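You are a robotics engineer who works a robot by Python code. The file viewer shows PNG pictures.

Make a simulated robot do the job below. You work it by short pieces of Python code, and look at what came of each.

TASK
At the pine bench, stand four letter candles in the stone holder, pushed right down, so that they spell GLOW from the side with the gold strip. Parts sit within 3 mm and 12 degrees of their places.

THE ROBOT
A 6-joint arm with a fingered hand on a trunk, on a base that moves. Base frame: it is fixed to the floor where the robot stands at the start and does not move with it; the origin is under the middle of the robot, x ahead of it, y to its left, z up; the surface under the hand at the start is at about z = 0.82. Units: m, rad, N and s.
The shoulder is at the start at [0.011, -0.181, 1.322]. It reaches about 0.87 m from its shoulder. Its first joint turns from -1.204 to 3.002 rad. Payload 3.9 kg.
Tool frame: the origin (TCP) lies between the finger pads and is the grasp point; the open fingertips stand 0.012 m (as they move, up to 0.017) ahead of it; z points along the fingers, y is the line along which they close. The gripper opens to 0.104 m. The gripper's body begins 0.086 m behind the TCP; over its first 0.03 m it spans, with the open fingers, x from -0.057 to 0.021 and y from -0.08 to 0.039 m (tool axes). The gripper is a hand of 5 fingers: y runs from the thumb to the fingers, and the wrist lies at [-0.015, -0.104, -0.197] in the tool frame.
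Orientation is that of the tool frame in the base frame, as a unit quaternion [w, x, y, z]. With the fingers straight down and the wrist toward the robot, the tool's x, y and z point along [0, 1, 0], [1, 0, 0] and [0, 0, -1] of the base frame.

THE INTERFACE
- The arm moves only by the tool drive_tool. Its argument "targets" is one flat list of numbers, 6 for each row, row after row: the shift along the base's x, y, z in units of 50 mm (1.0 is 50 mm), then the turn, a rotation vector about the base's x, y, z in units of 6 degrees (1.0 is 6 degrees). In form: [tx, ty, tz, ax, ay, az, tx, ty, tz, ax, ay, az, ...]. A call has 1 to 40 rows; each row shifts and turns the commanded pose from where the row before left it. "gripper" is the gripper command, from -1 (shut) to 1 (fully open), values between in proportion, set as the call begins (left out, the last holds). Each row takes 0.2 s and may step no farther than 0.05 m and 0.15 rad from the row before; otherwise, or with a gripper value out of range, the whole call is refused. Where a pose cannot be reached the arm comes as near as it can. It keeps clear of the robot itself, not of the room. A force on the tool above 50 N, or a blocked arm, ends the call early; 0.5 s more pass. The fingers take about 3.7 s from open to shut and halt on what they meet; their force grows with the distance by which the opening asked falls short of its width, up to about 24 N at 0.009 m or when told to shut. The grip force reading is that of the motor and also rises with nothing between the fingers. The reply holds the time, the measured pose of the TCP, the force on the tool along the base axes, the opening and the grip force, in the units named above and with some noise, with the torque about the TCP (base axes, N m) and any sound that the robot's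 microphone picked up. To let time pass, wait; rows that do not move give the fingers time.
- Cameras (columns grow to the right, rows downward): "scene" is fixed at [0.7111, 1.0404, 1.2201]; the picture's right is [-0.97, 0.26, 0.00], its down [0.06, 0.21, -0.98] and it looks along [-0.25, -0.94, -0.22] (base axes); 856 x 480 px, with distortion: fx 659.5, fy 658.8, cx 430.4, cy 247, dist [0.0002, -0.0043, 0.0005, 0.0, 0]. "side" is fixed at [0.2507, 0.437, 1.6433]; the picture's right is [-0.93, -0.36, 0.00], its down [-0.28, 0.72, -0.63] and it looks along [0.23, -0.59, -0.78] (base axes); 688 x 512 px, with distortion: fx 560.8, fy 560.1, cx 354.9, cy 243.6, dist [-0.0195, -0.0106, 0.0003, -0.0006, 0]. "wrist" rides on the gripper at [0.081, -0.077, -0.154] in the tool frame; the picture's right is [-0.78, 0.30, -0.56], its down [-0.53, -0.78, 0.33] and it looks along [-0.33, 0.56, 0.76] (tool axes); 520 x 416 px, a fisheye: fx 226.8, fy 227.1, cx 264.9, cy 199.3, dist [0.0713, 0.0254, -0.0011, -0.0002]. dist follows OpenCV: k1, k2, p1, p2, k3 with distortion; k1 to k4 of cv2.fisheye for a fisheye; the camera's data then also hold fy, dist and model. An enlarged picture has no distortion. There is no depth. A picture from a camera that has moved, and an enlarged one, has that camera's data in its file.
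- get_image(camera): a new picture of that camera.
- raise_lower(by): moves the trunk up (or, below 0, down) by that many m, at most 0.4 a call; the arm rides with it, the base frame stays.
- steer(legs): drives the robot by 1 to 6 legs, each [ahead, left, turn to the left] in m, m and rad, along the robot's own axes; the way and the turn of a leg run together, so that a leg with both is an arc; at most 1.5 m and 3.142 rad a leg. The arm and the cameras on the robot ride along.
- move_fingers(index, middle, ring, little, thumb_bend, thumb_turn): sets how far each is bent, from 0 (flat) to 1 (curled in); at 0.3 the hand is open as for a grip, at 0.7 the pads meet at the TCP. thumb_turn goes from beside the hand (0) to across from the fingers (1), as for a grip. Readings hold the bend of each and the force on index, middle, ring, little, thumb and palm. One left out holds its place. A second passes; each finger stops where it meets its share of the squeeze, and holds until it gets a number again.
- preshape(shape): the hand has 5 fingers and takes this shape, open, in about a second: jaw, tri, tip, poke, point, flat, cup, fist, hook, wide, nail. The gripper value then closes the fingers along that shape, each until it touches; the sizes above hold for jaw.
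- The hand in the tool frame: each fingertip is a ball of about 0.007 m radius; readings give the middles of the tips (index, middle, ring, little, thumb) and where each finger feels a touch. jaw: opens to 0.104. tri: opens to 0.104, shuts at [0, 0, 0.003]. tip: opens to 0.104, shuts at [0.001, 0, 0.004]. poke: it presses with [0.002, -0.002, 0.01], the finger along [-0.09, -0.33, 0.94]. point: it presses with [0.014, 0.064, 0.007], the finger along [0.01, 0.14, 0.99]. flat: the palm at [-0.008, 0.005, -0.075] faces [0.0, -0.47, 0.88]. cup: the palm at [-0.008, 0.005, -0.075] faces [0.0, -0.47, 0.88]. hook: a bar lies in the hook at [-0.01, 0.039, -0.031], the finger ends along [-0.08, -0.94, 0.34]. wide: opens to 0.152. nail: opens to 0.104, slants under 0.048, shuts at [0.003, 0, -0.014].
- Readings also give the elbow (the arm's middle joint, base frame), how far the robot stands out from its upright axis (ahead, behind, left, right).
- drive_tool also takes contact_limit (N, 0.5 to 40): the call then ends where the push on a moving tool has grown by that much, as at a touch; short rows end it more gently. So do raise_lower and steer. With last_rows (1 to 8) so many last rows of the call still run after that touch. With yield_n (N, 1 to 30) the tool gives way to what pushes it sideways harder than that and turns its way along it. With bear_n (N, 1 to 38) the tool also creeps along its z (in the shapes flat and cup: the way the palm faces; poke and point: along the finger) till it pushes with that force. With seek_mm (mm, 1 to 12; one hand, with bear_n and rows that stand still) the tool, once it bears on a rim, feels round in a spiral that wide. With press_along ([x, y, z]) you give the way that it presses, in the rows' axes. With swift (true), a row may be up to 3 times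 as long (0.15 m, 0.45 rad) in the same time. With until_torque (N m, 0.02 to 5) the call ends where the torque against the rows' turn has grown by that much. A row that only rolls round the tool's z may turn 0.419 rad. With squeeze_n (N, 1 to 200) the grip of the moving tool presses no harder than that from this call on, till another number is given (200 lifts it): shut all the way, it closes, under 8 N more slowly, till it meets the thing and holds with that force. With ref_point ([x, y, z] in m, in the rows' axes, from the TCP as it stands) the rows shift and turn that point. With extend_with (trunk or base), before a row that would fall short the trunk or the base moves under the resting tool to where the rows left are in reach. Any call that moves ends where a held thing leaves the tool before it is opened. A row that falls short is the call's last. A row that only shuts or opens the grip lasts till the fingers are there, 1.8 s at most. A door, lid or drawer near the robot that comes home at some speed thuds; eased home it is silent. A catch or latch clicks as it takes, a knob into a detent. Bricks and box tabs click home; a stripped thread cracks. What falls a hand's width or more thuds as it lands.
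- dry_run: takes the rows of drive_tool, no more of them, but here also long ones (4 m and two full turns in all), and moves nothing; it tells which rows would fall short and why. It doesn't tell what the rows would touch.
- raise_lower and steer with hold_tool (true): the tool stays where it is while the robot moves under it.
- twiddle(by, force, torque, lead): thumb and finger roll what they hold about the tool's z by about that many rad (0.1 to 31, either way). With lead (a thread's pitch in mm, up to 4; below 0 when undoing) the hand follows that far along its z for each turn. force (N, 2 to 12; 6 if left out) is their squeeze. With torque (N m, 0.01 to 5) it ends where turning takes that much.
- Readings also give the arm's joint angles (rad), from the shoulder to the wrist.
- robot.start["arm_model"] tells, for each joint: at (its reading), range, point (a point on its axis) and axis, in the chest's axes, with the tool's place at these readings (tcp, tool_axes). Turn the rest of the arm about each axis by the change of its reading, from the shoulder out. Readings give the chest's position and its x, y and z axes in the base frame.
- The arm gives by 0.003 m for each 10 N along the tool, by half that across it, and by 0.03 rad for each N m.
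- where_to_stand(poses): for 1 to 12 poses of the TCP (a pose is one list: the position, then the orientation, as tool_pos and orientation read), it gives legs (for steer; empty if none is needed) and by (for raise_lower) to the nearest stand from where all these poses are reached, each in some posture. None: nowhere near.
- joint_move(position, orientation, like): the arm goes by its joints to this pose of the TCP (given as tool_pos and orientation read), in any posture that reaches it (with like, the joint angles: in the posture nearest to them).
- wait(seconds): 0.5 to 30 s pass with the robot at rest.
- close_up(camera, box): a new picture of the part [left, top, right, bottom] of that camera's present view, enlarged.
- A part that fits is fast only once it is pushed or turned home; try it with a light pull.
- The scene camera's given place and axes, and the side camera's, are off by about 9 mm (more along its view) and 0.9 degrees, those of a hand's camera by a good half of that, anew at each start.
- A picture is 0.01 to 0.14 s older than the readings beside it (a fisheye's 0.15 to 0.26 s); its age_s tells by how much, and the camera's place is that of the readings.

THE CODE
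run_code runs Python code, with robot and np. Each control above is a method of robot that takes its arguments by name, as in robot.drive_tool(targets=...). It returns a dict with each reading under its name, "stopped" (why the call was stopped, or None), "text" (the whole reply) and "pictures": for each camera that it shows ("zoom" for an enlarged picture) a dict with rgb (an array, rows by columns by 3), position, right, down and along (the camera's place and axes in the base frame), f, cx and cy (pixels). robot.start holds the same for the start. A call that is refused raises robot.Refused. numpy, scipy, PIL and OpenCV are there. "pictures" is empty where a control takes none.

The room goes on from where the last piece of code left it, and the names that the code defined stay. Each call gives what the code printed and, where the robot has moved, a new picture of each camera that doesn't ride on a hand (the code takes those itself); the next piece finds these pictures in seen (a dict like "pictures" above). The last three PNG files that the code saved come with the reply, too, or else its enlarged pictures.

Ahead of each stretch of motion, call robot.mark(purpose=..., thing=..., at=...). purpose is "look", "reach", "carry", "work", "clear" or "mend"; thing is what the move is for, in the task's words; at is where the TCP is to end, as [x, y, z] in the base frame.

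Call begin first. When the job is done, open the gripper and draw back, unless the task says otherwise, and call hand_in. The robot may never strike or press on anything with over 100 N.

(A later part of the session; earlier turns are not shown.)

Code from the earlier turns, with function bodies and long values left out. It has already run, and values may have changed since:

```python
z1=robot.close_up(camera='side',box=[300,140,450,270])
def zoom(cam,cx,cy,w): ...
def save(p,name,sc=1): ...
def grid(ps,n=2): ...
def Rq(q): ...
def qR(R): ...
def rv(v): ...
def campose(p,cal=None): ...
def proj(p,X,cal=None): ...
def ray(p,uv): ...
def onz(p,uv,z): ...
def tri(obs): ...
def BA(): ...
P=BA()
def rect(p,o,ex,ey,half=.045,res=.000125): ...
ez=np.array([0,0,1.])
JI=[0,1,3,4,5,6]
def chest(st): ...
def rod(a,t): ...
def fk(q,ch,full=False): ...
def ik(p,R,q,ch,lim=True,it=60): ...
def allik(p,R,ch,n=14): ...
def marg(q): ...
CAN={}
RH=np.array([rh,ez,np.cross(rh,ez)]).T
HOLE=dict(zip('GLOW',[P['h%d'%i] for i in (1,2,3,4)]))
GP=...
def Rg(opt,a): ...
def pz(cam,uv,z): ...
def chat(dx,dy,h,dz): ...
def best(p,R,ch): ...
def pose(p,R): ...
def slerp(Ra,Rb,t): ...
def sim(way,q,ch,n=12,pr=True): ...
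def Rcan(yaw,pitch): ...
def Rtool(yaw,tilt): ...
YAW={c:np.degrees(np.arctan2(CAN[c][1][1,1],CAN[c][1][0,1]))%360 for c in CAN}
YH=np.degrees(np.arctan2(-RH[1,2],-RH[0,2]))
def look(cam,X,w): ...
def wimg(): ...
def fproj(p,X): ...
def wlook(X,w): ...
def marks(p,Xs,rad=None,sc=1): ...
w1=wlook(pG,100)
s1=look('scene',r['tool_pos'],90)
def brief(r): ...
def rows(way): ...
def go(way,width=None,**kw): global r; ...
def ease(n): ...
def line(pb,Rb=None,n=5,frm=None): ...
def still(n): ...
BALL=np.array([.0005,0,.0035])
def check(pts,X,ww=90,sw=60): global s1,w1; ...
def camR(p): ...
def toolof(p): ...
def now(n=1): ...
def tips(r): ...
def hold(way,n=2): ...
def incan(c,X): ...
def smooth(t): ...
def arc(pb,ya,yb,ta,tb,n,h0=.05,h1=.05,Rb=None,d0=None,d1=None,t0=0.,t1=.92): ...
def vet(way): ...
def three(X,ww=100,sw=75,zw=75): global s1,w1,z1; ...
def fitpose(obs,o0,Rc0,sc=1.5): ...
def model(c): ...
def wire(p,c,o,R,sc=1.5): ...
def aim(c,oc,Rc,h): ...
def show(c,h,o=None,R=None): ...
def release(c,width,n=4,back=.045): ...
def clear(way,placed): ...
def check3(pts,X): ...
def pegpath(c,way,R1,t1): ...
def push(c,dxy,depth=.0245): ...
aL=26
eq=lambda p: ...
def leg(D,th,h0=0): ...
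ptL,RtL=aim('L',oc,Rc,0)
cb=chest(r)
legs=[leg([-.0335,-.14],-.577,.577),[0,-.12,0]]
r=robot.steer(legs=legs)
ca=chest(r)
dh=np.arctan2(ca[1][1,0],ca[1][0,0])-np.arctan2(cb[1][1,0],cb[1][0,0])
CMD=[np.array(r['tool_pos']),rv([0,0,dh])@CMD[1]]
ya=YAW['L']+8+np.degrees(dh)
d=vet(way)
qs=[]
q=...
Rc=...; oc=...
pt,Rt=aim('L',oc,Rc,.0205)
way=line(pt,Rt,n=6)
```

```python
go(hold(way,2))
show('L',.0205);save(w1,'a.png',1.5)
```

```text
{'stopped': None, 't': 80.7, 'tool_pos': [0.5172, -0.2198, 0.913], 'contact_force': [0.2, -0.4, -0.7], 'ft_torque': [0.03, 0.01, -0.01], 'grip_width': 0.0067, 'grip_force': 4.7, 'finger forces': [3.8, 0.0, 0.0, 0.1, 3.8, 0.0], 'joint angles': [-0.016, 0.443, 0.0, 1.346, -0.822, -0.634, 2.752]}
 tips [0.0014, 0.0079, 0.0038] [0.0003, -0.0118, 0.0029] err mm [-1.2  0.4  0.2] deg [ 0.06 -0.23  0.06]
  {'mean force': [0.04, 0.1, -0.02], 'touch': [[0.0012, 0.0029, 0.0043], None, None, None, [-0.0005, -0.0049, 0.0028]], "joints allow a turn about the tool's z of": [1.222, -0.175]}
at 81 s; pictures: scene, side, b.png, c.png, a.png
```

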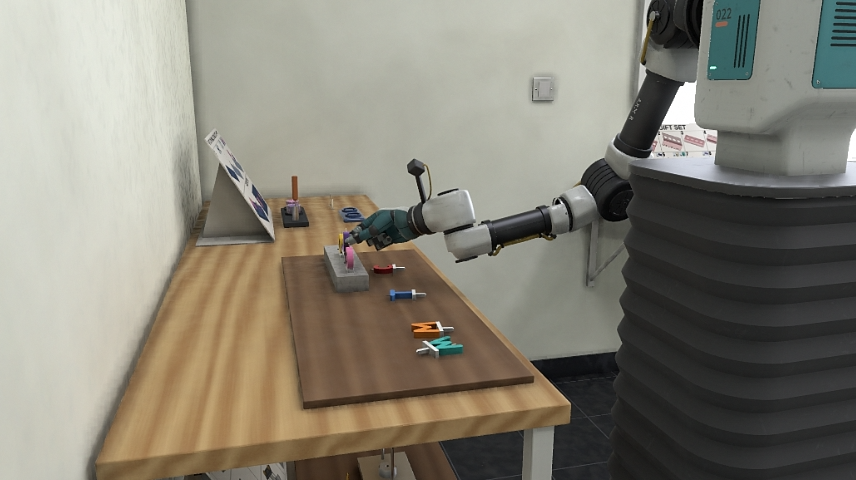

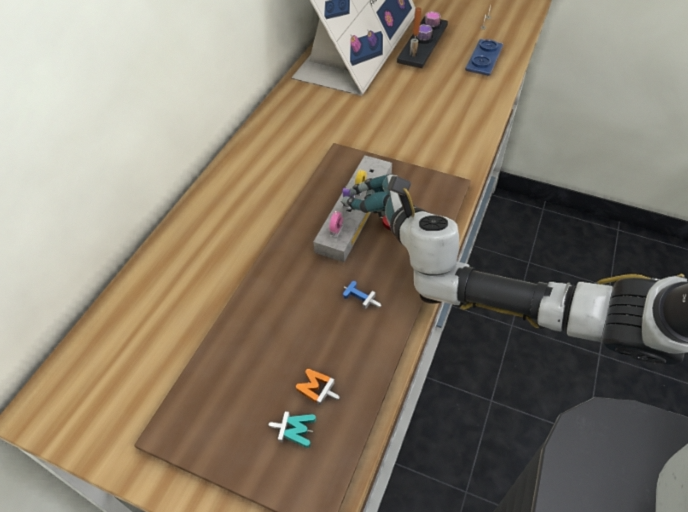

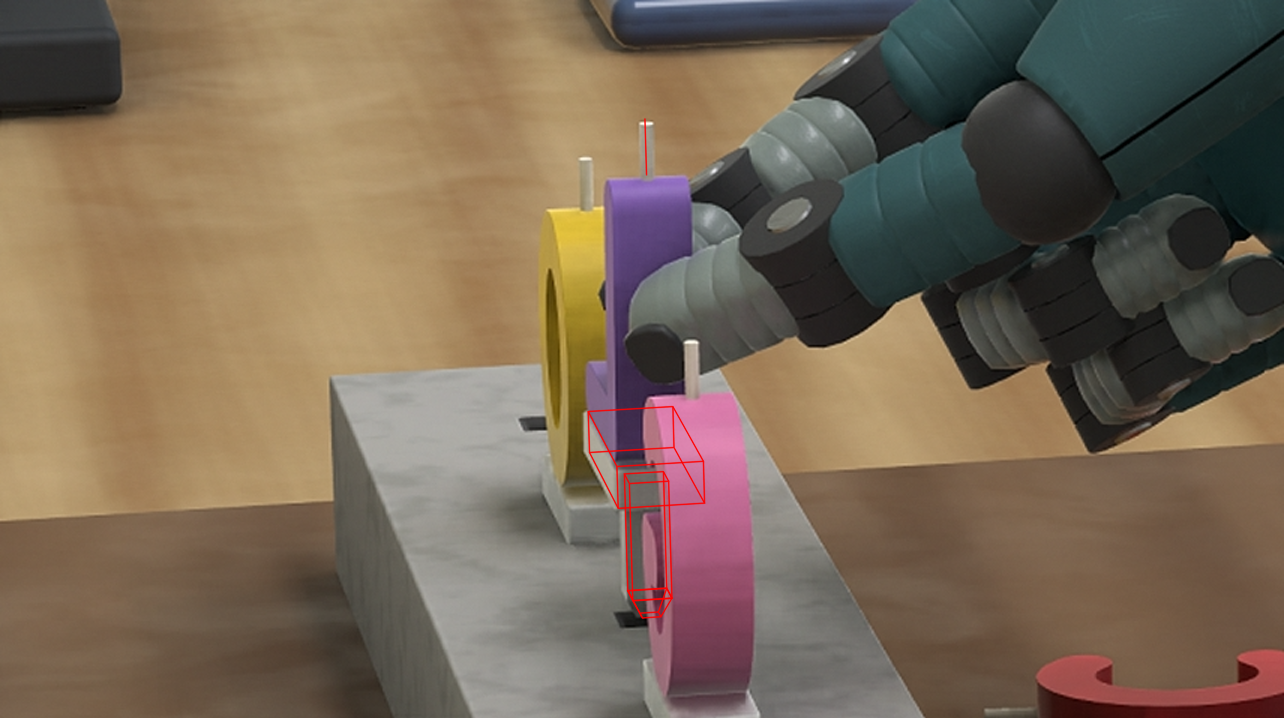

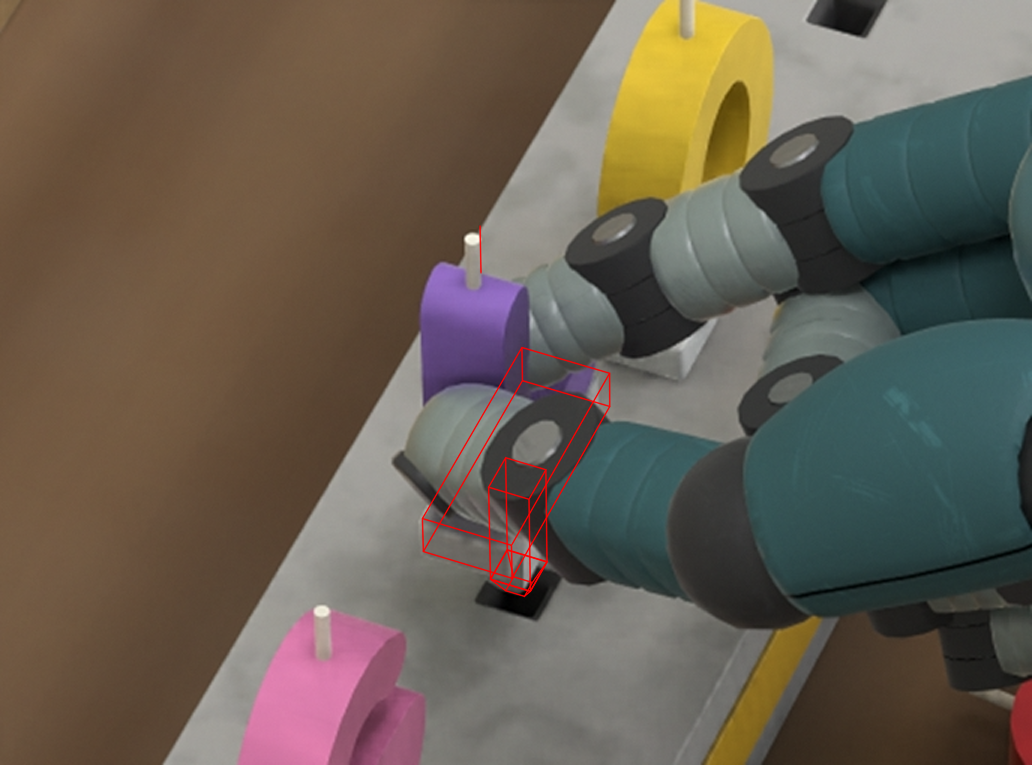

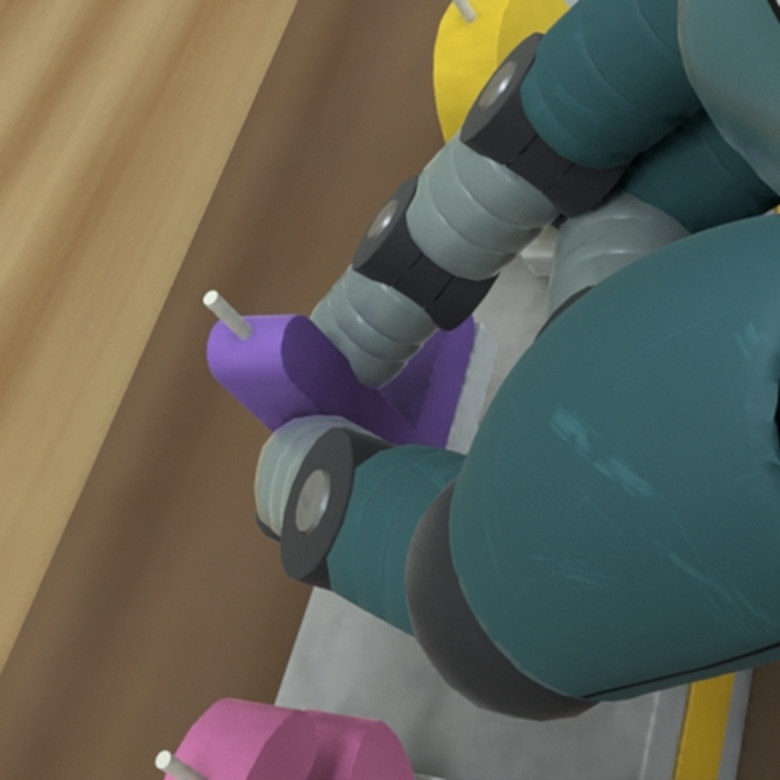

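```python
push('L',(-.0005,-.0007),.024)
```

```text
{'stopped': None, 't': 83.4, 'tool_pos': [0.5161, -0.2207, 0.8925], 'contact_force': [0.8, -1.5, 4.8], 'ft_torque': [0.0, 0.0, 0.0], 'grip_width': 0.005, 'grip_force': 10.1, 'finger forces': [9.7, 0.1, 0.1, 0.0, 8.5, 0.0], 'joint angles': [-0.003, 0.431, 0.0, 1.251, -0.93, -0.578, 2.868]}
 tips [0.0014, 0.0079, 0.0038] [0.0009, -0.0096, 0.0033] err mm [-1.8  0.2  3.7] deg [-0.   -0.49  0.16]
  {'mean force': [0.54, -0.78, 3.45], 'touch': [[0.001, 0.0023, 0.0046], None, None, None, [0.0009, -0.0045, 0.0028]], "joints allow a turn about the tool's z of": [1.222, -0.175]}
at 83 s; pictures: scene, side, b.png, c.png
```

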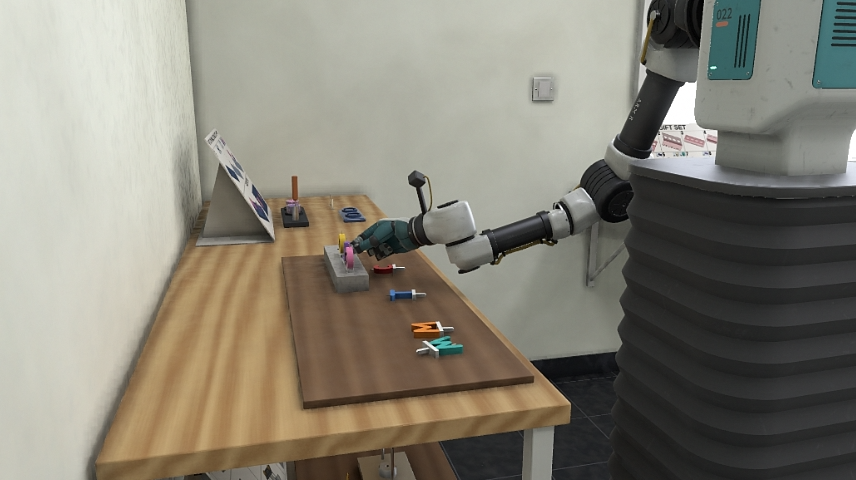

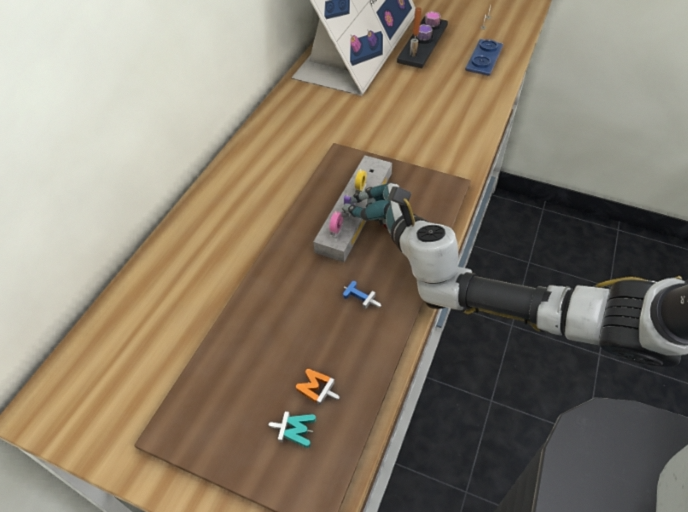

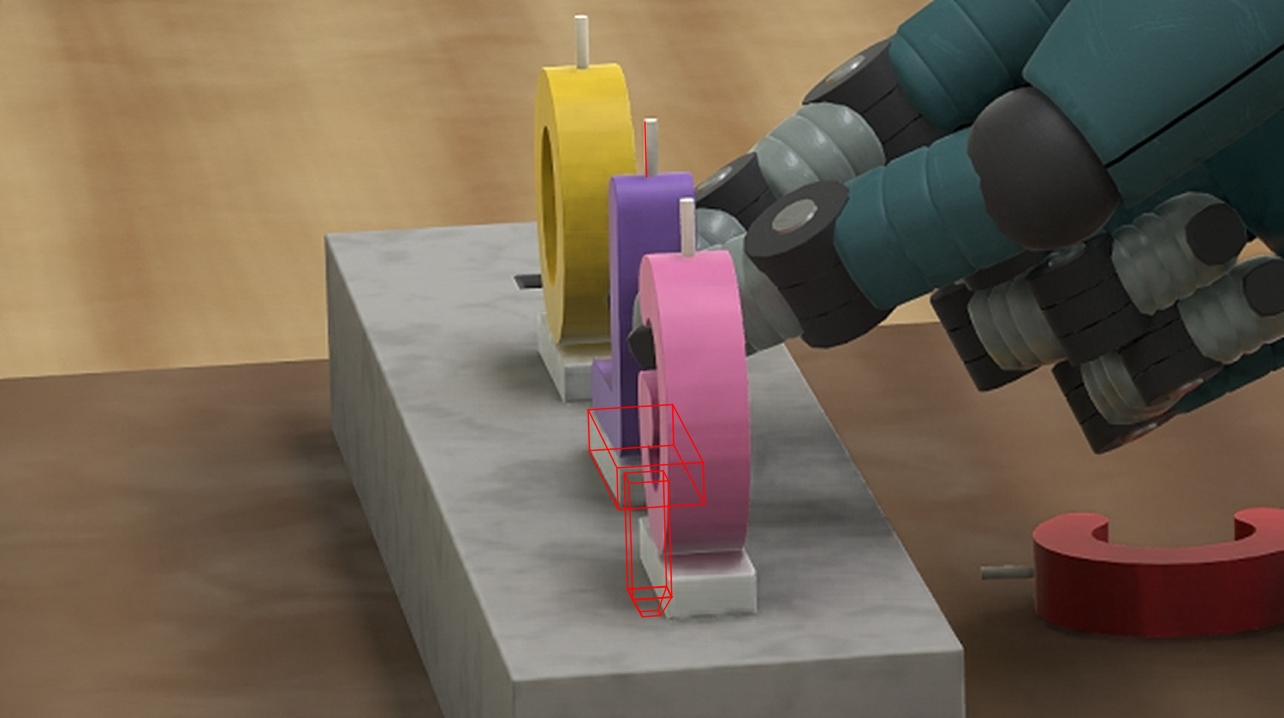

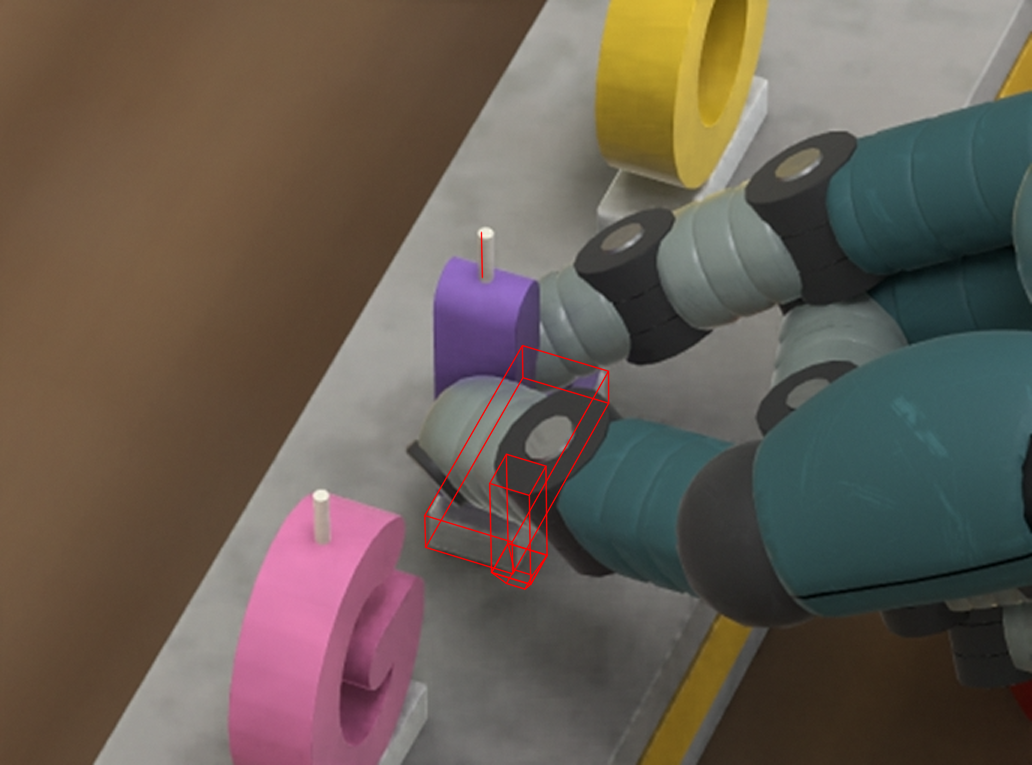

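```python
release('L',.018,n=4,back=.05)
GP['W']=np.array([0,.017,.0018]);o,Rc=CAN['W'];pW=o+Rc@GP['W']
def qpath(way,k=4):
    q=np.array(r['joint angles']);qs=[]
    for p,R in way: q,e=ik(p,R,q,chest(r));qs.append(np.r_[q[JI],e,p])
    print(np.round(np.array(qs)[::-k][::-1],3))
for a in (36,40):
    R1=Rtool(YAW['W'],a);tW=pW-R1@BALL
    way=arc(tW+ez*.022,YH,YAW['W'],aL-90,a,38,d1=np.array([0,-.04,.09]),d0=np.array([-.07,.02,.06]),t1=.96);vet(way+[(tW-ez*.002,R1)]);clear(way[3:],'GOL');qpath(way)
    Rp=Rtool(YH,a-90);print(robot.where_to_stand(poses=[pose(tW,R1),pose(tW+ez*.06,R1),pose(HOLE['W']+RH@GP['W']-ez*.004,Rp),pose(HOLE['W']+ez*.06,Rp)])['text'])
show('L',0)
```

```text
{'stopped': None, 't': 85.9, 'tool_pos': [0.4729, -0.219, 0.914], 'contact_force': [0.0, 0.5, -0.2], 'ft_torque': [-0.01, 0.0, 0.02], 'grip_width': 0.0181, 'grip_force': 0.1, 'finger forces': [0.0, 0.0, 0.0, 0.0, 0.0, 0.1], 'joint angles': [-0.18, 0.503, 0.0, 1.494, -0.808, -0.681, 2.822]}
 tips [0.0012, 0.0164, 0.0045] [-0.0004, -0.0171, 0.0026] err mm [-0.1  0.2 -0.3] deg [ 0.1  -0.23  0.22]
  {"joints allow a turn about the tool's z of": [1.047, -0.175]}
max step 0.02400000000000002 0.13031038482679969 every row is in reach
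fingertips at the last pose, as now bent (base frame): [[0.446, 0.196, 0.839], [0.429, 0.172, 0.887], [0.437, 0.171, 0.902], [0.443, 0.171, 0.915], [0.453, 0.164, 0.841]]
clear of candles 0.041 lowest body 0.883
[[-0.23   0.573  1.551 -0.657 -0.627  2.688  0.     0.467 -0.216  0.92 ]
 [-0.363  0.777  1.703 -0.268 -0.528  2.344  0.     0.454 -0.201  0.932]
 [-0.46   1.006  1.841  0.206 -0.468  1.848  0.     0.442 -0.167  0.942]
 [-0.362  1.061  1.97   0.716 -0.644  1.086  0.     0.435 -0.114  0.949]
 [-0.095  0.774  2.041  0.822 -1.111  0.385  0.     0.434 -0.046  0.948]
 [ 0.068  0.389  2.068  0.646 -1.467 -0.234  0.     0.437  0.027  0.94 ]
 [ 0.104  0.091  2.055  0.487 -1.579 -0.839  0.     0.441  0.091  0.925]
 [ 0.078 -0.034  2.016  0.511 -1.557 -1.347  0.     0.445  0.139  0.905]
 [ 0.059 -0.017  1.947  0.684 -1.517 -1.734  0.     0.448  0.167  0.884]
 [ 0.057 -0.017  1.885  0.738 -1.488 -1.876  0.     0.448  0.179  0.867]]
legs: []
by: -0.1
max step 0.02400000000000002 0.13140657751872975 would fall short: row 30, 31, 32, 33, 39 (row 30: the arm would meet the robot's body; short by 0.011 m and 0.105 rad; another posture of the arm reaches the last pose; with extend_with the robot looks for a place from which the rows are in reach)
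fingertips at the last pose, as now bent (base frame): [[0.446, 0.196, 0.839], [0.426, 0.171, 0.885], [0.433, 0.17, 0.901], [0.438, 0.17, 0.914], [0.453, 0.164, 0.841]]
clear of candles 0.041 lowest body 0.882
[[-0.229  0.573  1.553 -0.652 -0.629  2.682  0.     0.467 -0.216  0.92 ]
 [-0.361  0.777  1.709 -0.253 -0.539  2.325  0.     0.454 -0.201  0.932]
 [-0.454  1.006  1.849  0.219 -0.492  1.828  0.     0.442 -0.167  0.942]
 [-0.348  1.046  1.978  0.697 -0.684  1.076  0.     0.435 -0.114  0.949]
 [-0.087  0.746  2.052  0.773 -1.145  0.376  0.     0.434 -0.046  0.948]
 [ 0.062  0.355  2.082  0.583 -1.474 -0.264  0.     0.437  0.027  0.94 ]
 [ 0.081  0.062  2.075  0.434 -1.551 -0.883  0.     0.441  0.091  0.925]
 [ 0.043 -0.047  2.041  0.49  -1.504 -1.395  0.     0.445  0.139  0.905]
 [ 0.02  -0.01   1.971  0.701 -1.45  -1.784  0.     0.448  0.167  0.884]
 [ 0.018 -0.006  1.906  0.769 -1.421 -1.93   0.     0.448  0.179  0.867]]
legs: []
by: -0.1
at 86 s; pictures: scene, side, b.png, c.png
```

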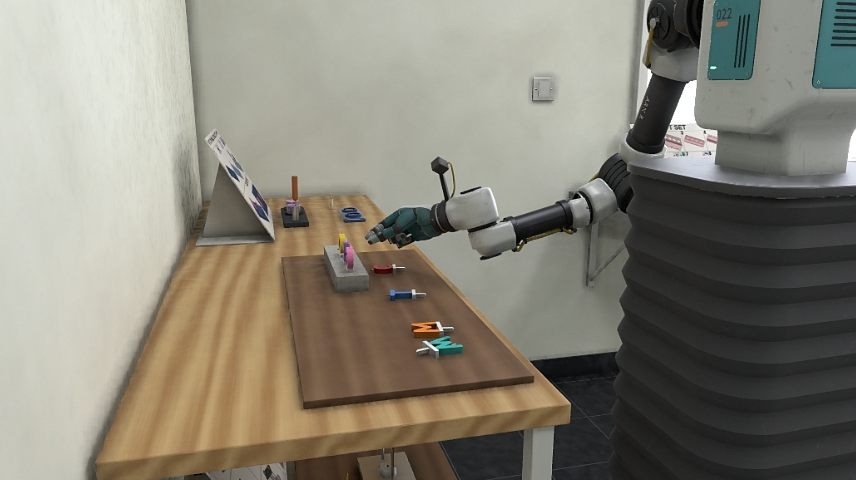

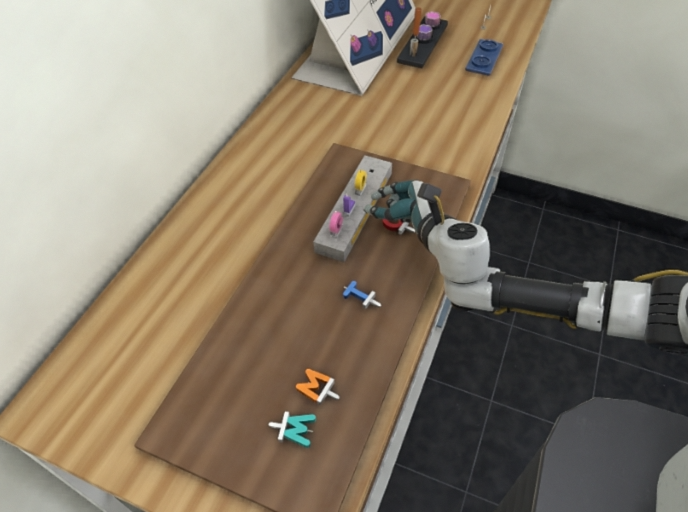

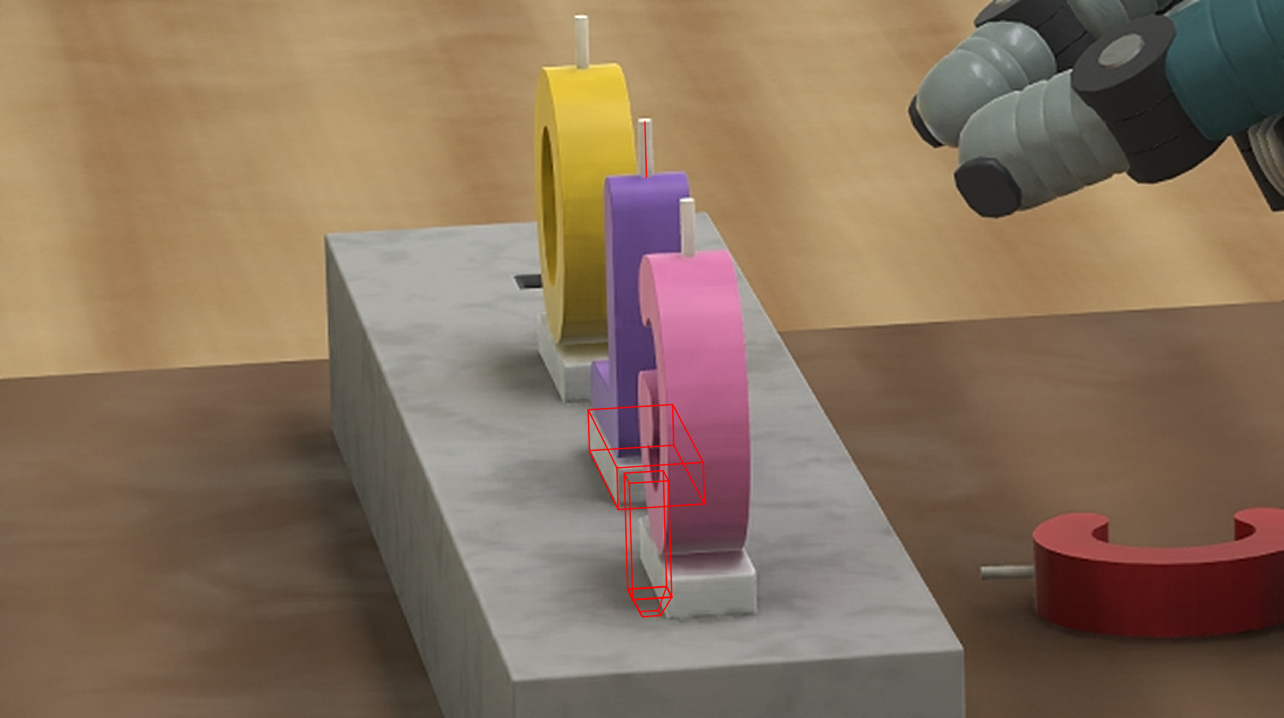

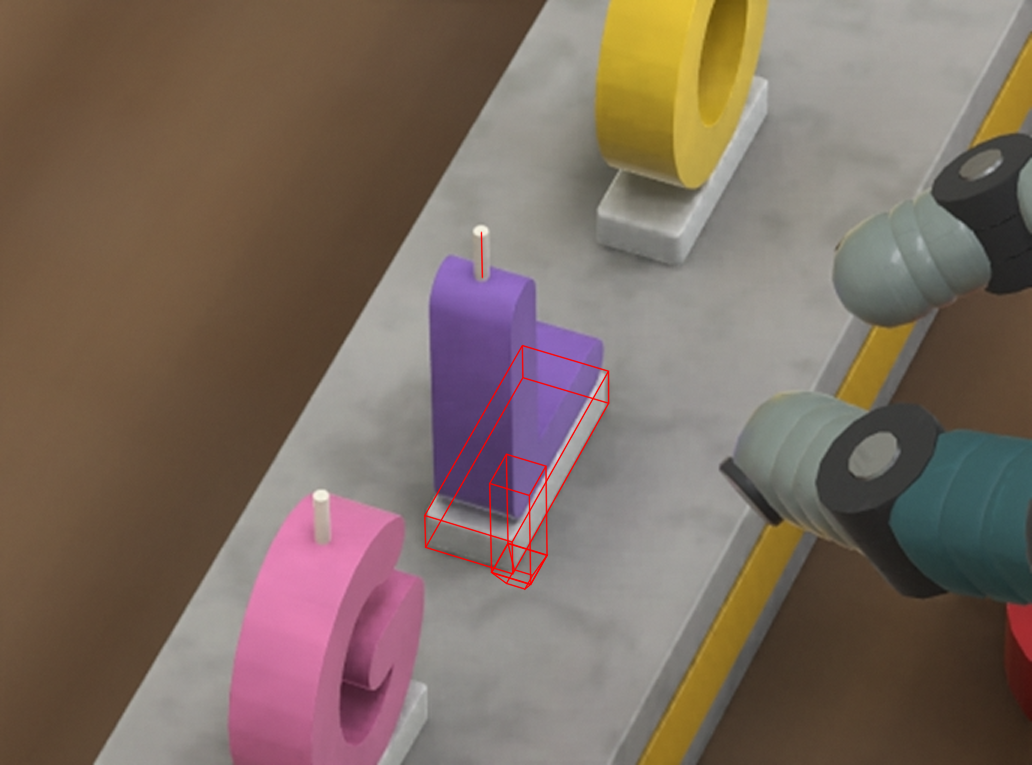

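```python
for a in (33,35):
    Rp=Rtool(YH,a-90);tH=HOLE['W']+RH@GP['W']-Rp@BALL
    for e in ([0,0,0],[.07,0,0],[-.07,0,0],[0,0,.07],[0,0,-.07]):
        Re=rv(e)@Rp
        w_=line(tH+ez*.04,Re,10);w_+=line(tH-ez*.005,Re,8,frm=w_[-1]);print(a,e,robot.dry_run(targets=rows(w_))['text'].split('\n')[0])
    R1=Rtool(YAW['W'],a);tW=pW-R1@BALL
    way=arc(tW+ez*.022,YH,YAW['W'],aL-90,a,38,d1=np.array([.01,-.06,.09]),d0=np.array([-.05,.01,.07]),t1=.94);vet(way+[(tW-ez*.002,R1)]);clear(way[3:],'GOL');qpath(way)
print('M near side',pz('side',(297,386),.846),pz('side',(319,401),.846))
```

```text
33 [0, 0, 0] every row is in reach
33 [0.07, 0, 0] every row is in reach
33 [-0.07, 0, 0] every row is in reach
33 [0, 0, 0.07] every row is in reach
33 [0, 0, -0.07] every row is in reach
max step 0.02400000000000002 0.13225754302808096 every row is in reach
fingertips at the last pose, as now bent (base frame): [[0.446, 0.196, 0.839], [0.431, 0.172, 0.888], [0.441, 0.171, 0.903], [0.447, 0.172, 0.916], [0.453, 0.164, 0.841]]
clear of candles 0.037 lowest body 0.883
[[-0.225  0.575  1.548 -0.651 -0.624  2.683  0.     0.469 -0.217  0.92 ]
 [-0.343  0.781  1.691 -0.236 -0.518  2.312  0.     0.459 -0.205  0.934]
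 [-0.419  1.009  1.82   0.299 -0.464  1.754  0.     0.451 -0.174  0.946]
 [-0.299  1.059  1.926  0.829 -0.662  0.968  0.     0.447 -0.123  0.953]
 [-0.042  0.796  1.98   0.906 -1.114  0.312  0.     0.446 -0.056  0.952]
 [ 0.108  0.445  2.014  0.738 -1.457 -0.27   0.     0.447  0.015  0.943]
 [ 0.138  0.162  2.015  0.588 -1.585 -0.853  0.     0.449  0.081  0.926]
 [ 0.113  0.028  1.984  0.6   -1.585 -1.362  0.     0.45   0.131  0.906]
 [ 0.096  0.022  1.913  0.748 -1.563 -1.761  0.     0.45   0.164  0.885]
 [ 0.086 -0.026  1.866  0.718 -1.538 -1.838  0.     0.449  0.179  0.867]]
35 [0, 0, 0] every row is in reach
35 [0.07, 0, 0] every row is in reach
35 [-0.07, 0, 0] every row is in reach
35 [0, 0, 0.07] every row is in reach
35 [0, 0, -0.07] every row is in reach
max step 0.02400000000000002 0.1327994377605498 every row is in reach
fingertips at the last pose, as now bent (base frame): [[0.446, 0.196, 0.839], [0.43, 0.172, 0.887], [0.439, 0.171, 0.903], [0.445, 0.171, 0.915], [0.453, 0.163, 0.841]]
clear of candles 0.037 lowest body 0.883
[[-0.224  0.575  1.548 -0.649 -0.625  2.68   0.     0.469 -0.217  0.92 ]
 [-0.342  0.782  1.694 -0.229 -0.524  2.303  0.     0.459 -0.205  0.934]
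 [-0.416  1.009  1.824  0.303 -0.476  1.746  0.     0.451 -0.174  0.946]
 [-0.292  1.052  1.929  0.815 -0.68   0.967  0.     0.447 -0.123  0.953]
 [-0.04   0.784  1.987  0.881 -1.129  0.31   0.     0.446 -0.056  0.952]
 [ 0.103  0.431  2.024  0.708 -1.459 -0.281  0.     0.447  0.015  0.943]
 [ 0.126  0.15   2.028  0.563 -1.571 -0.872  0.     0.449  0.081  0.926]
 [ 0.094  0.024  1.998  0.591 -1.558 -1.384  0.     0.45   0.131  0.906]
 [ 0.075  0.028  1.927  0.758 -1.53  -1.784  0.     0.45   0.164  0.884]
 [ 0.066 -0.02   1.879  0.731 -1.505 -1.863  0.     0.448  0.179  0.867]]
M near side [0.4715 0.1199 0.846 ] [0.4308 0.1299 0.846 ]
at 86 s; pictures: scene, side
```

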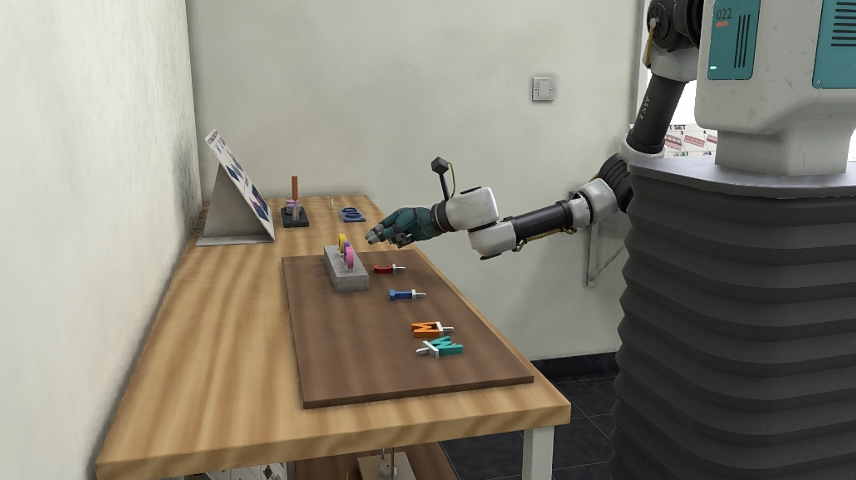

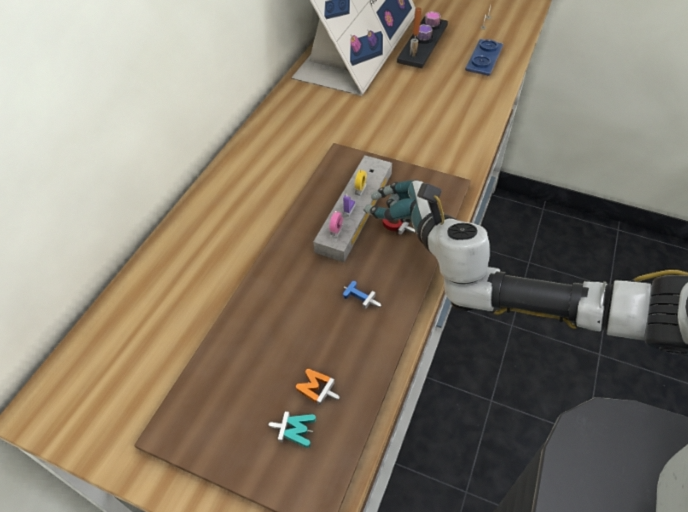

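```python
aW=34;R1=Rtool(YAW['W'],aW);tW=pW-R1@BALL
way=hold(arc(tW+ez*.022,YH,YAW['W'],aL-90,aW,38,d1=np.array([.01,-.06,.09]),d0=np.array([-.05,.01,.07]),t1=.94),2)
assert vet(way)['text'].startswith('every')
robot.mark(purpose='reach',thing='letter candle W',at=tW.tolist())
go(way,width=.048)
print([incan('W',x) for x in tips(r)])
check3([P['Ww'],P['Wp']],pW+ez*.012)
```

```text
max step 0.018157354799138613 0.13252737645299728 every row is in reach
fingertips at the last pose, as now bent (base frame): [[0.446, 0.196, 0.863], [0.43, 0.172, 0.911], [0.44, 0.171, 0.927], [0.446, 0.171, 0.939], [0.453, 0.164, 0.865]]
{'stopped': None, 't': 94.2, 'tool_pos': [0.4484, 0.1816, 0.8682], 'contact_force': [-0.3, 0.2, 0.8], 'ft_torque': [-0.02, -0.02, 0.03], 'grip_width': 0.0461, 'grip_force': 0.0, 'finger forces': [0.0, 0.0, 0.0, 0.1, 0.0, 0.1], 'joint angles': [0.077, -0.035, 0.0, 1.88, 0.709, -1.532, -1.848]}
 tips [-0.0001, 0.0314, 0.0037] [0.0001, -0.0323, 0.0034] err mm [-0.1  2.2  1.2] deg [-0.19  0.21 -0.05]
  {'mean force': [-0.06, -0.54, -0.09], "joints allow a turn about the tool's z of": [0.175, -0.524]}
[array([33.5834, 15.9927, 25.0983]), array([-30.1157,  16.3765,  25.4011])]
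at 94 s; pictures: scene, side, a.png, b.png, c.png
```

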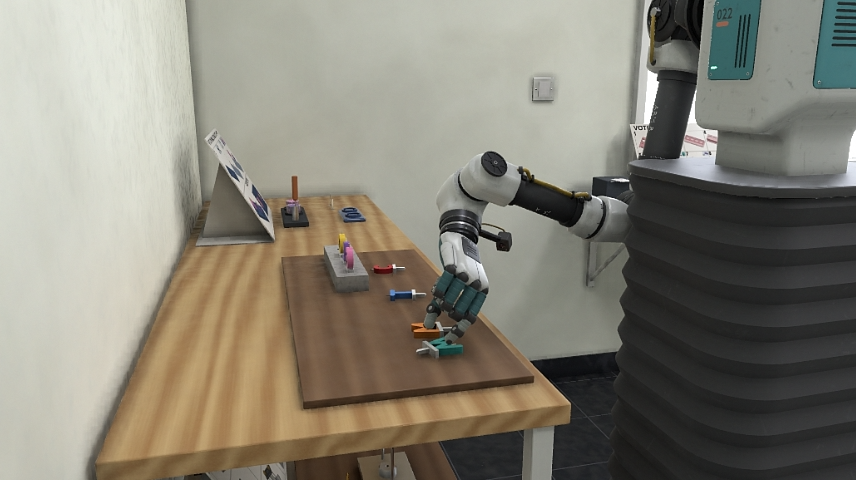

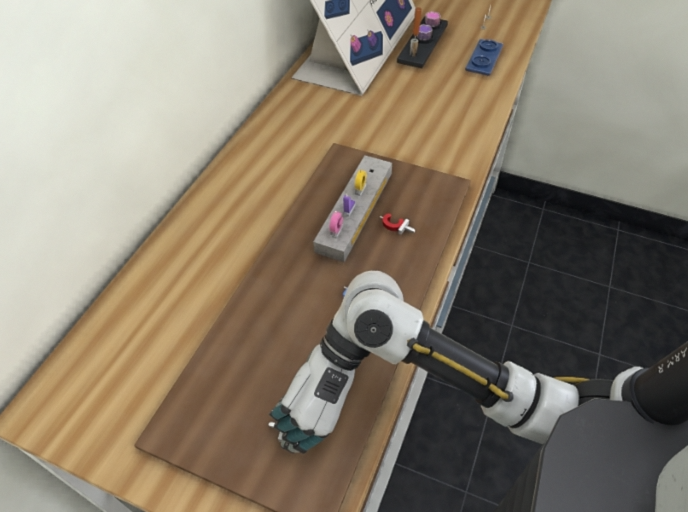

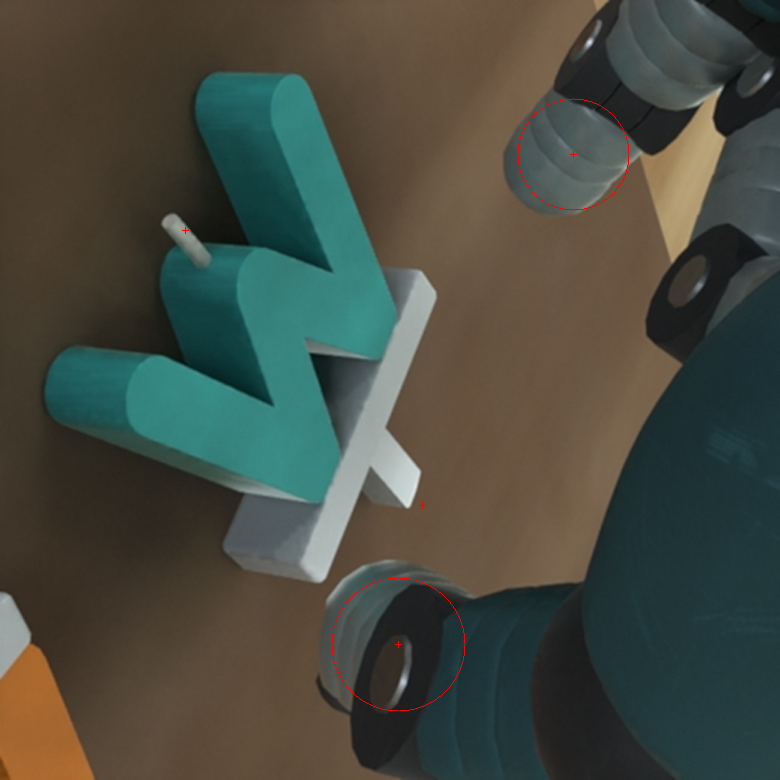

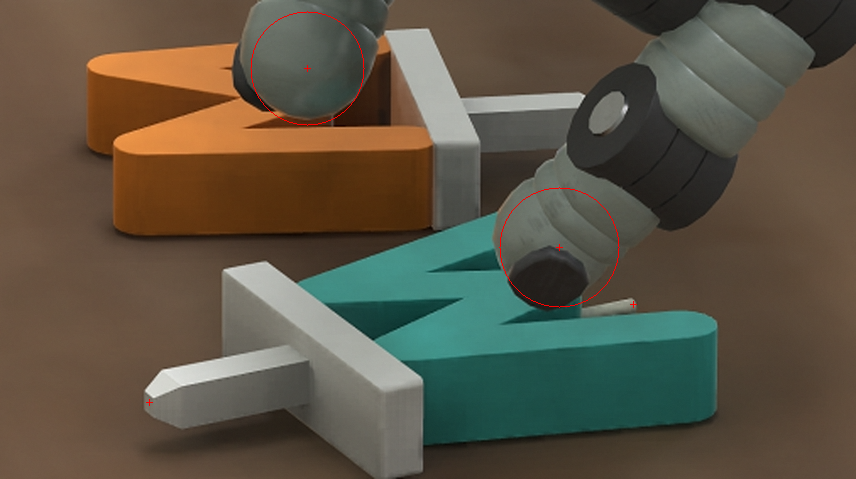

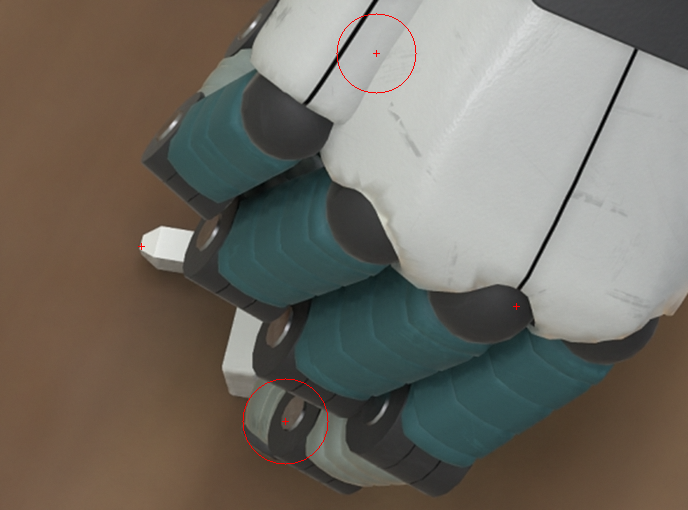

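```python
Rc=CAN['W'][1]
way=hold(line(CMD[0]+Rc@np.array([-.0012,.001,-.0228]),n=5),2);assert vet(way)['text'].startswith('every')
go(way,contact_limit=3)
print([incan('W',x) for x in tips(r)])
check3([P['Ww'],P['Wp']],pW)
```

```text
max step 0.0056676546401487286 0.0 every row is in reach
fingertips at the last pose, as now bent (base frame): [[0.443, 0.209, 0.841], [0.429, 0.172, 0.888], [0.439, 0.17, 0.904], [0.445, 0.17, 0.917], [0.456, 0.148, 0.842]]
{'stopped': None, 't': 95.8, 'tool_pos': [0.4467, 0.1789, 0.8448], 'contact_force': [0.3, 0.0, -0.4], 'ft_torque': [0.0, -0.02, 0.02], 'grip_width': 0.0461, 'grip_force': 0.0, 'finger forces': [0.1, 0.1, 0.1, 0.0, 0.0, 0.0], 'joint angles': [0.063, -0.024, 0.0, 1.824, 0.721, -1.477, -1.894]}
 tips [-0.0001, 0.0314, 0.0037] [0.0001, -0.0323, 0.0034] err mm [-1.   0.9  0.6] deg [-0.19  0.21 -0.05]
  {'mean force': [0.0, -0.02, 0.1], "joints allow a turn about the tool's z of": [0.175, -0.524]}
[array([31.2956, 18.2167,  1.6983]), array([-32.4035,  18.6004,   2.0011])]
at 96 s; pictures: scene, side, a.png, b.png, c.png
```

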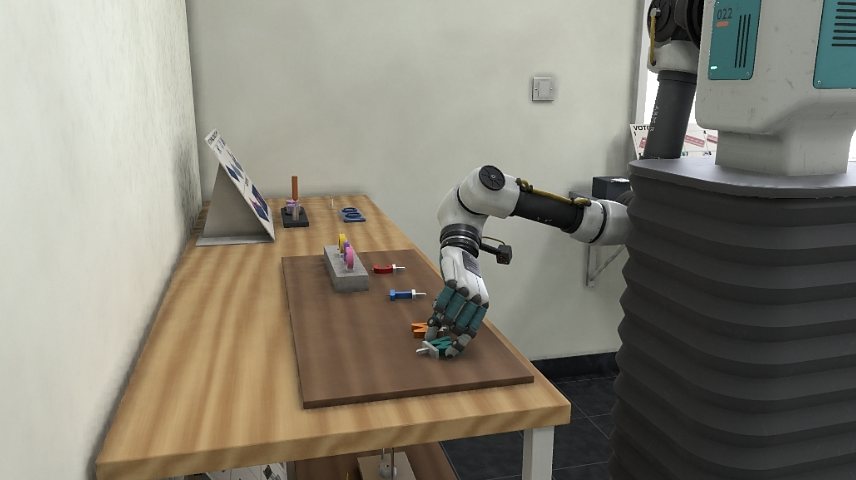

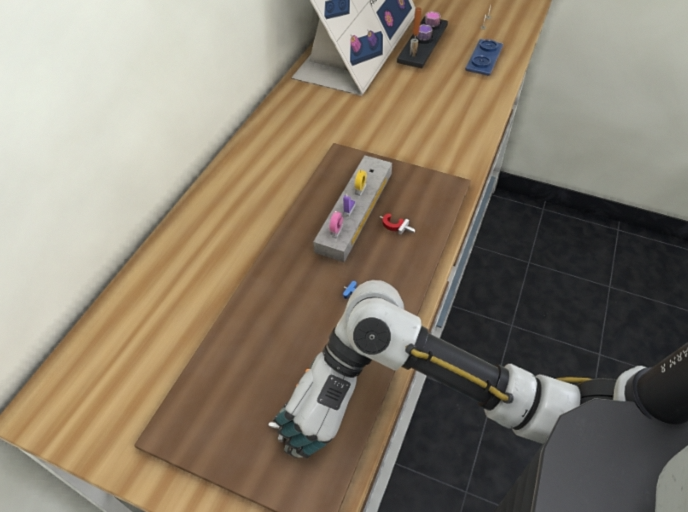

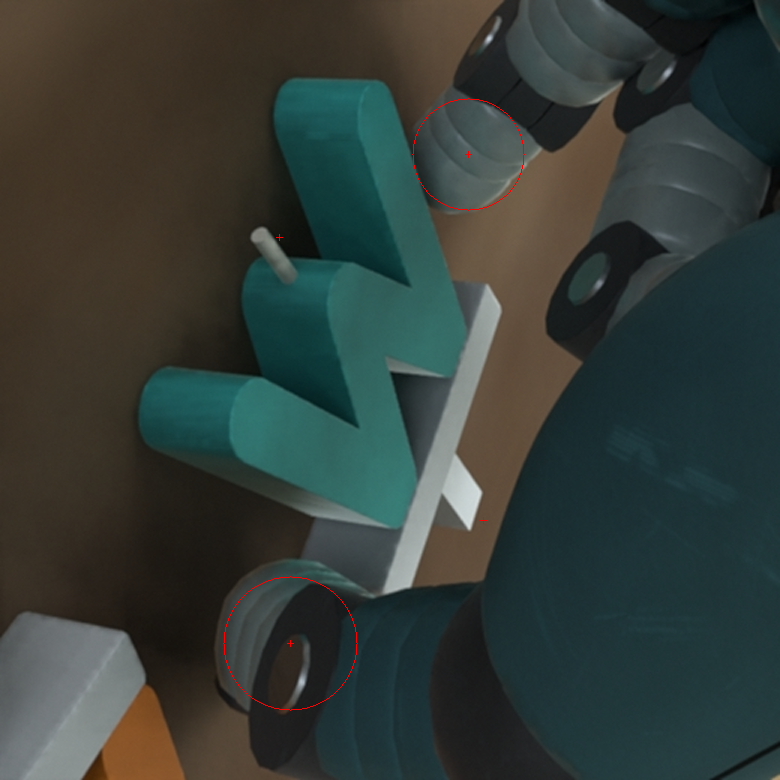

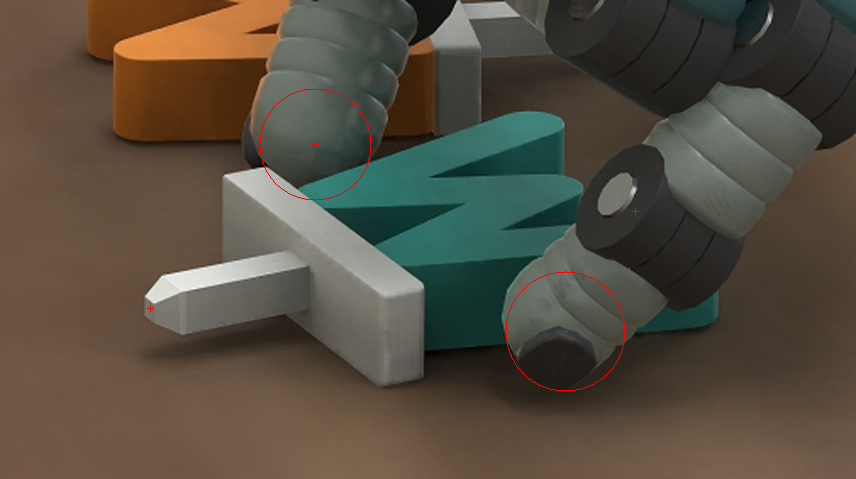

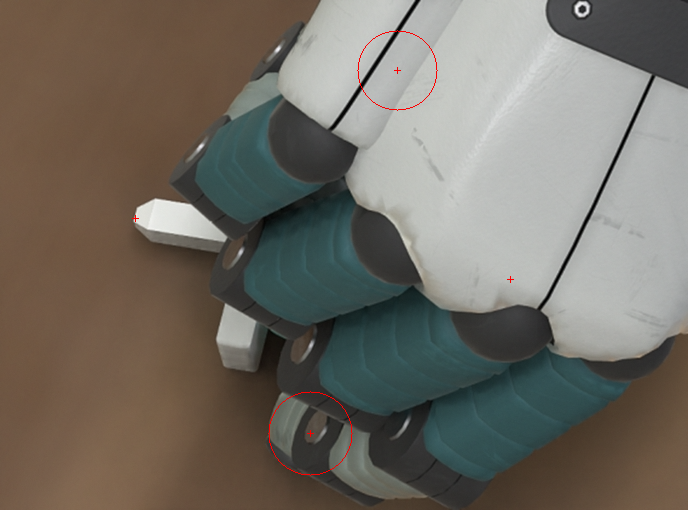

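```python
go(still(5),width=0,squeeze_n=10)
check3([P['Ww'],P['Wp']],pW)
R2=Rtool(YH,aW-90);tH=HOLE['W']+RH@(GP['W']+[0,.001,0])-R2@BALL
way=arc(tH+ez*.042,YAW['W'],YH,aW,aW-90,46,d0=np.array([.005,-.025,.16]),d1=np.array([-.10,.0,.06]),t0=.07,t1=.97)
vet(way[:40]);clear(way,'GOL');qpath(way);print(pegpath('W',way,R1,CMD[0])[::4])
```

```text
{'stopped': None, 't': 98.1, 'tool_pos': [0.4467, 0.1804, 0.8452], 'contact_force': [0.3, 0.0, 0.1], 'ft_torque': [-0.02, 0.01, -0.01], 'grip_width': 0.0288, 'grip_force': 9.6, 'finger forces': [8.7, 0.1, 0.0, 0.1, 8.7, 0.0], 'joint angles': [0.065, -0.024, 0.0, 1.822, 0.721, -1.477, -1.894]}
 tips [-0.0012, 0.0199, 0.0038] [0.0004, -0.0242, 0.0032] err mm [-1.   2.4  1. ] deg [-0.19  0.21 -0.05]
  {'mean force': [-0.07, -0.08, 0.06], 'touch': [[0.0013, 0.0155, 0.0027], None, None, None, [0.0012, -0.0184, 0.0017]], "joints allow a turn about the tool's z of": [0.175, -0.524]}
max step 0.0208525022831776 0.1122548493569692 every row is in reach
fingertips at the last pose, as now bent (base frame): [[0.5, -0.352, 0.939], [0.443, -0.341, 0.974], [0.427, -0.34, 0.964], [0.416, -0.342, 0.958], [0.49, -0.309, 0.94]]
clear of candles 0.0 lowest body 0.866
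[[ 0.069  0.     1.842  0.749 -1.488 -1.871  0.     0.448  0.175  0.856]
 [ 0.075  0.026  1.927  0.735 -1.532 -1.736  0.     0.448  0.161  0.883]
 [ 0.09   0.039  2.019  0.603 -1.567 -1.365  0.     0.448  0.129  0.911]
 [ 0.115  0.179  2.065  0.594 -1.578 -0.912  0.     0.446  0.078  0.936]
 [ 0.103  0.466  2.057  0.734 -1.474 -0.4    0.     0.445  0.009  0.955]
 [ 0.009  0.825  1.98   0.933 -1.2    0.083  0.     0.446 -0.072  0.966]
 [-0.161  1.127  1.849  1.081 -0.827  0.505  0.     0.45  -0.154  0.97 ]
 [-0.301  1.24   1.704  1.041 -0.536  0.942  0.     0.457 -0.228  0.967]
 [-0.265  1.118  1.565  0.721 -0.459  1.41   0.     0.469 -0.285  0.958]
 [-0.141  0.924  1.42   0.271 -0.474  1.868  0.     0.485 -0.322  0.947]
 [-0.003  0.751  1.262 -0.182 -0.518  2.286  0.     0.502 -0.34   0.936]
 [ 0.098  0.67   1.138 -0.361 -0.513  2.413  0.     0.517 -0.344  0.927]]
[[ 0.4863  0.1863  0.8455]
 [ 0.4867  0.1752  0.8713]
 [ 0.4864  0.1371  0.8944]
 [ 0.4806  0.0787  0.9148]
 [ 0.4697  0.0043  0.9294]
 [ 0.4572 -0.0775  0.9369]
 [ 0.4488 -0.157   0.9373]
 [ 0.449  -0.2263  0.9318]
 [ 0.4594 -0.2806  0.9222]
 [ 0.4775 -0.3177  0.9106]
 [ 0.4989 -0.3383  0.8991]
 [ 0.5174 -0.3455  0.8893]]
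at 98 s; pictures: scene, side, a.png, b.png, c.png
```

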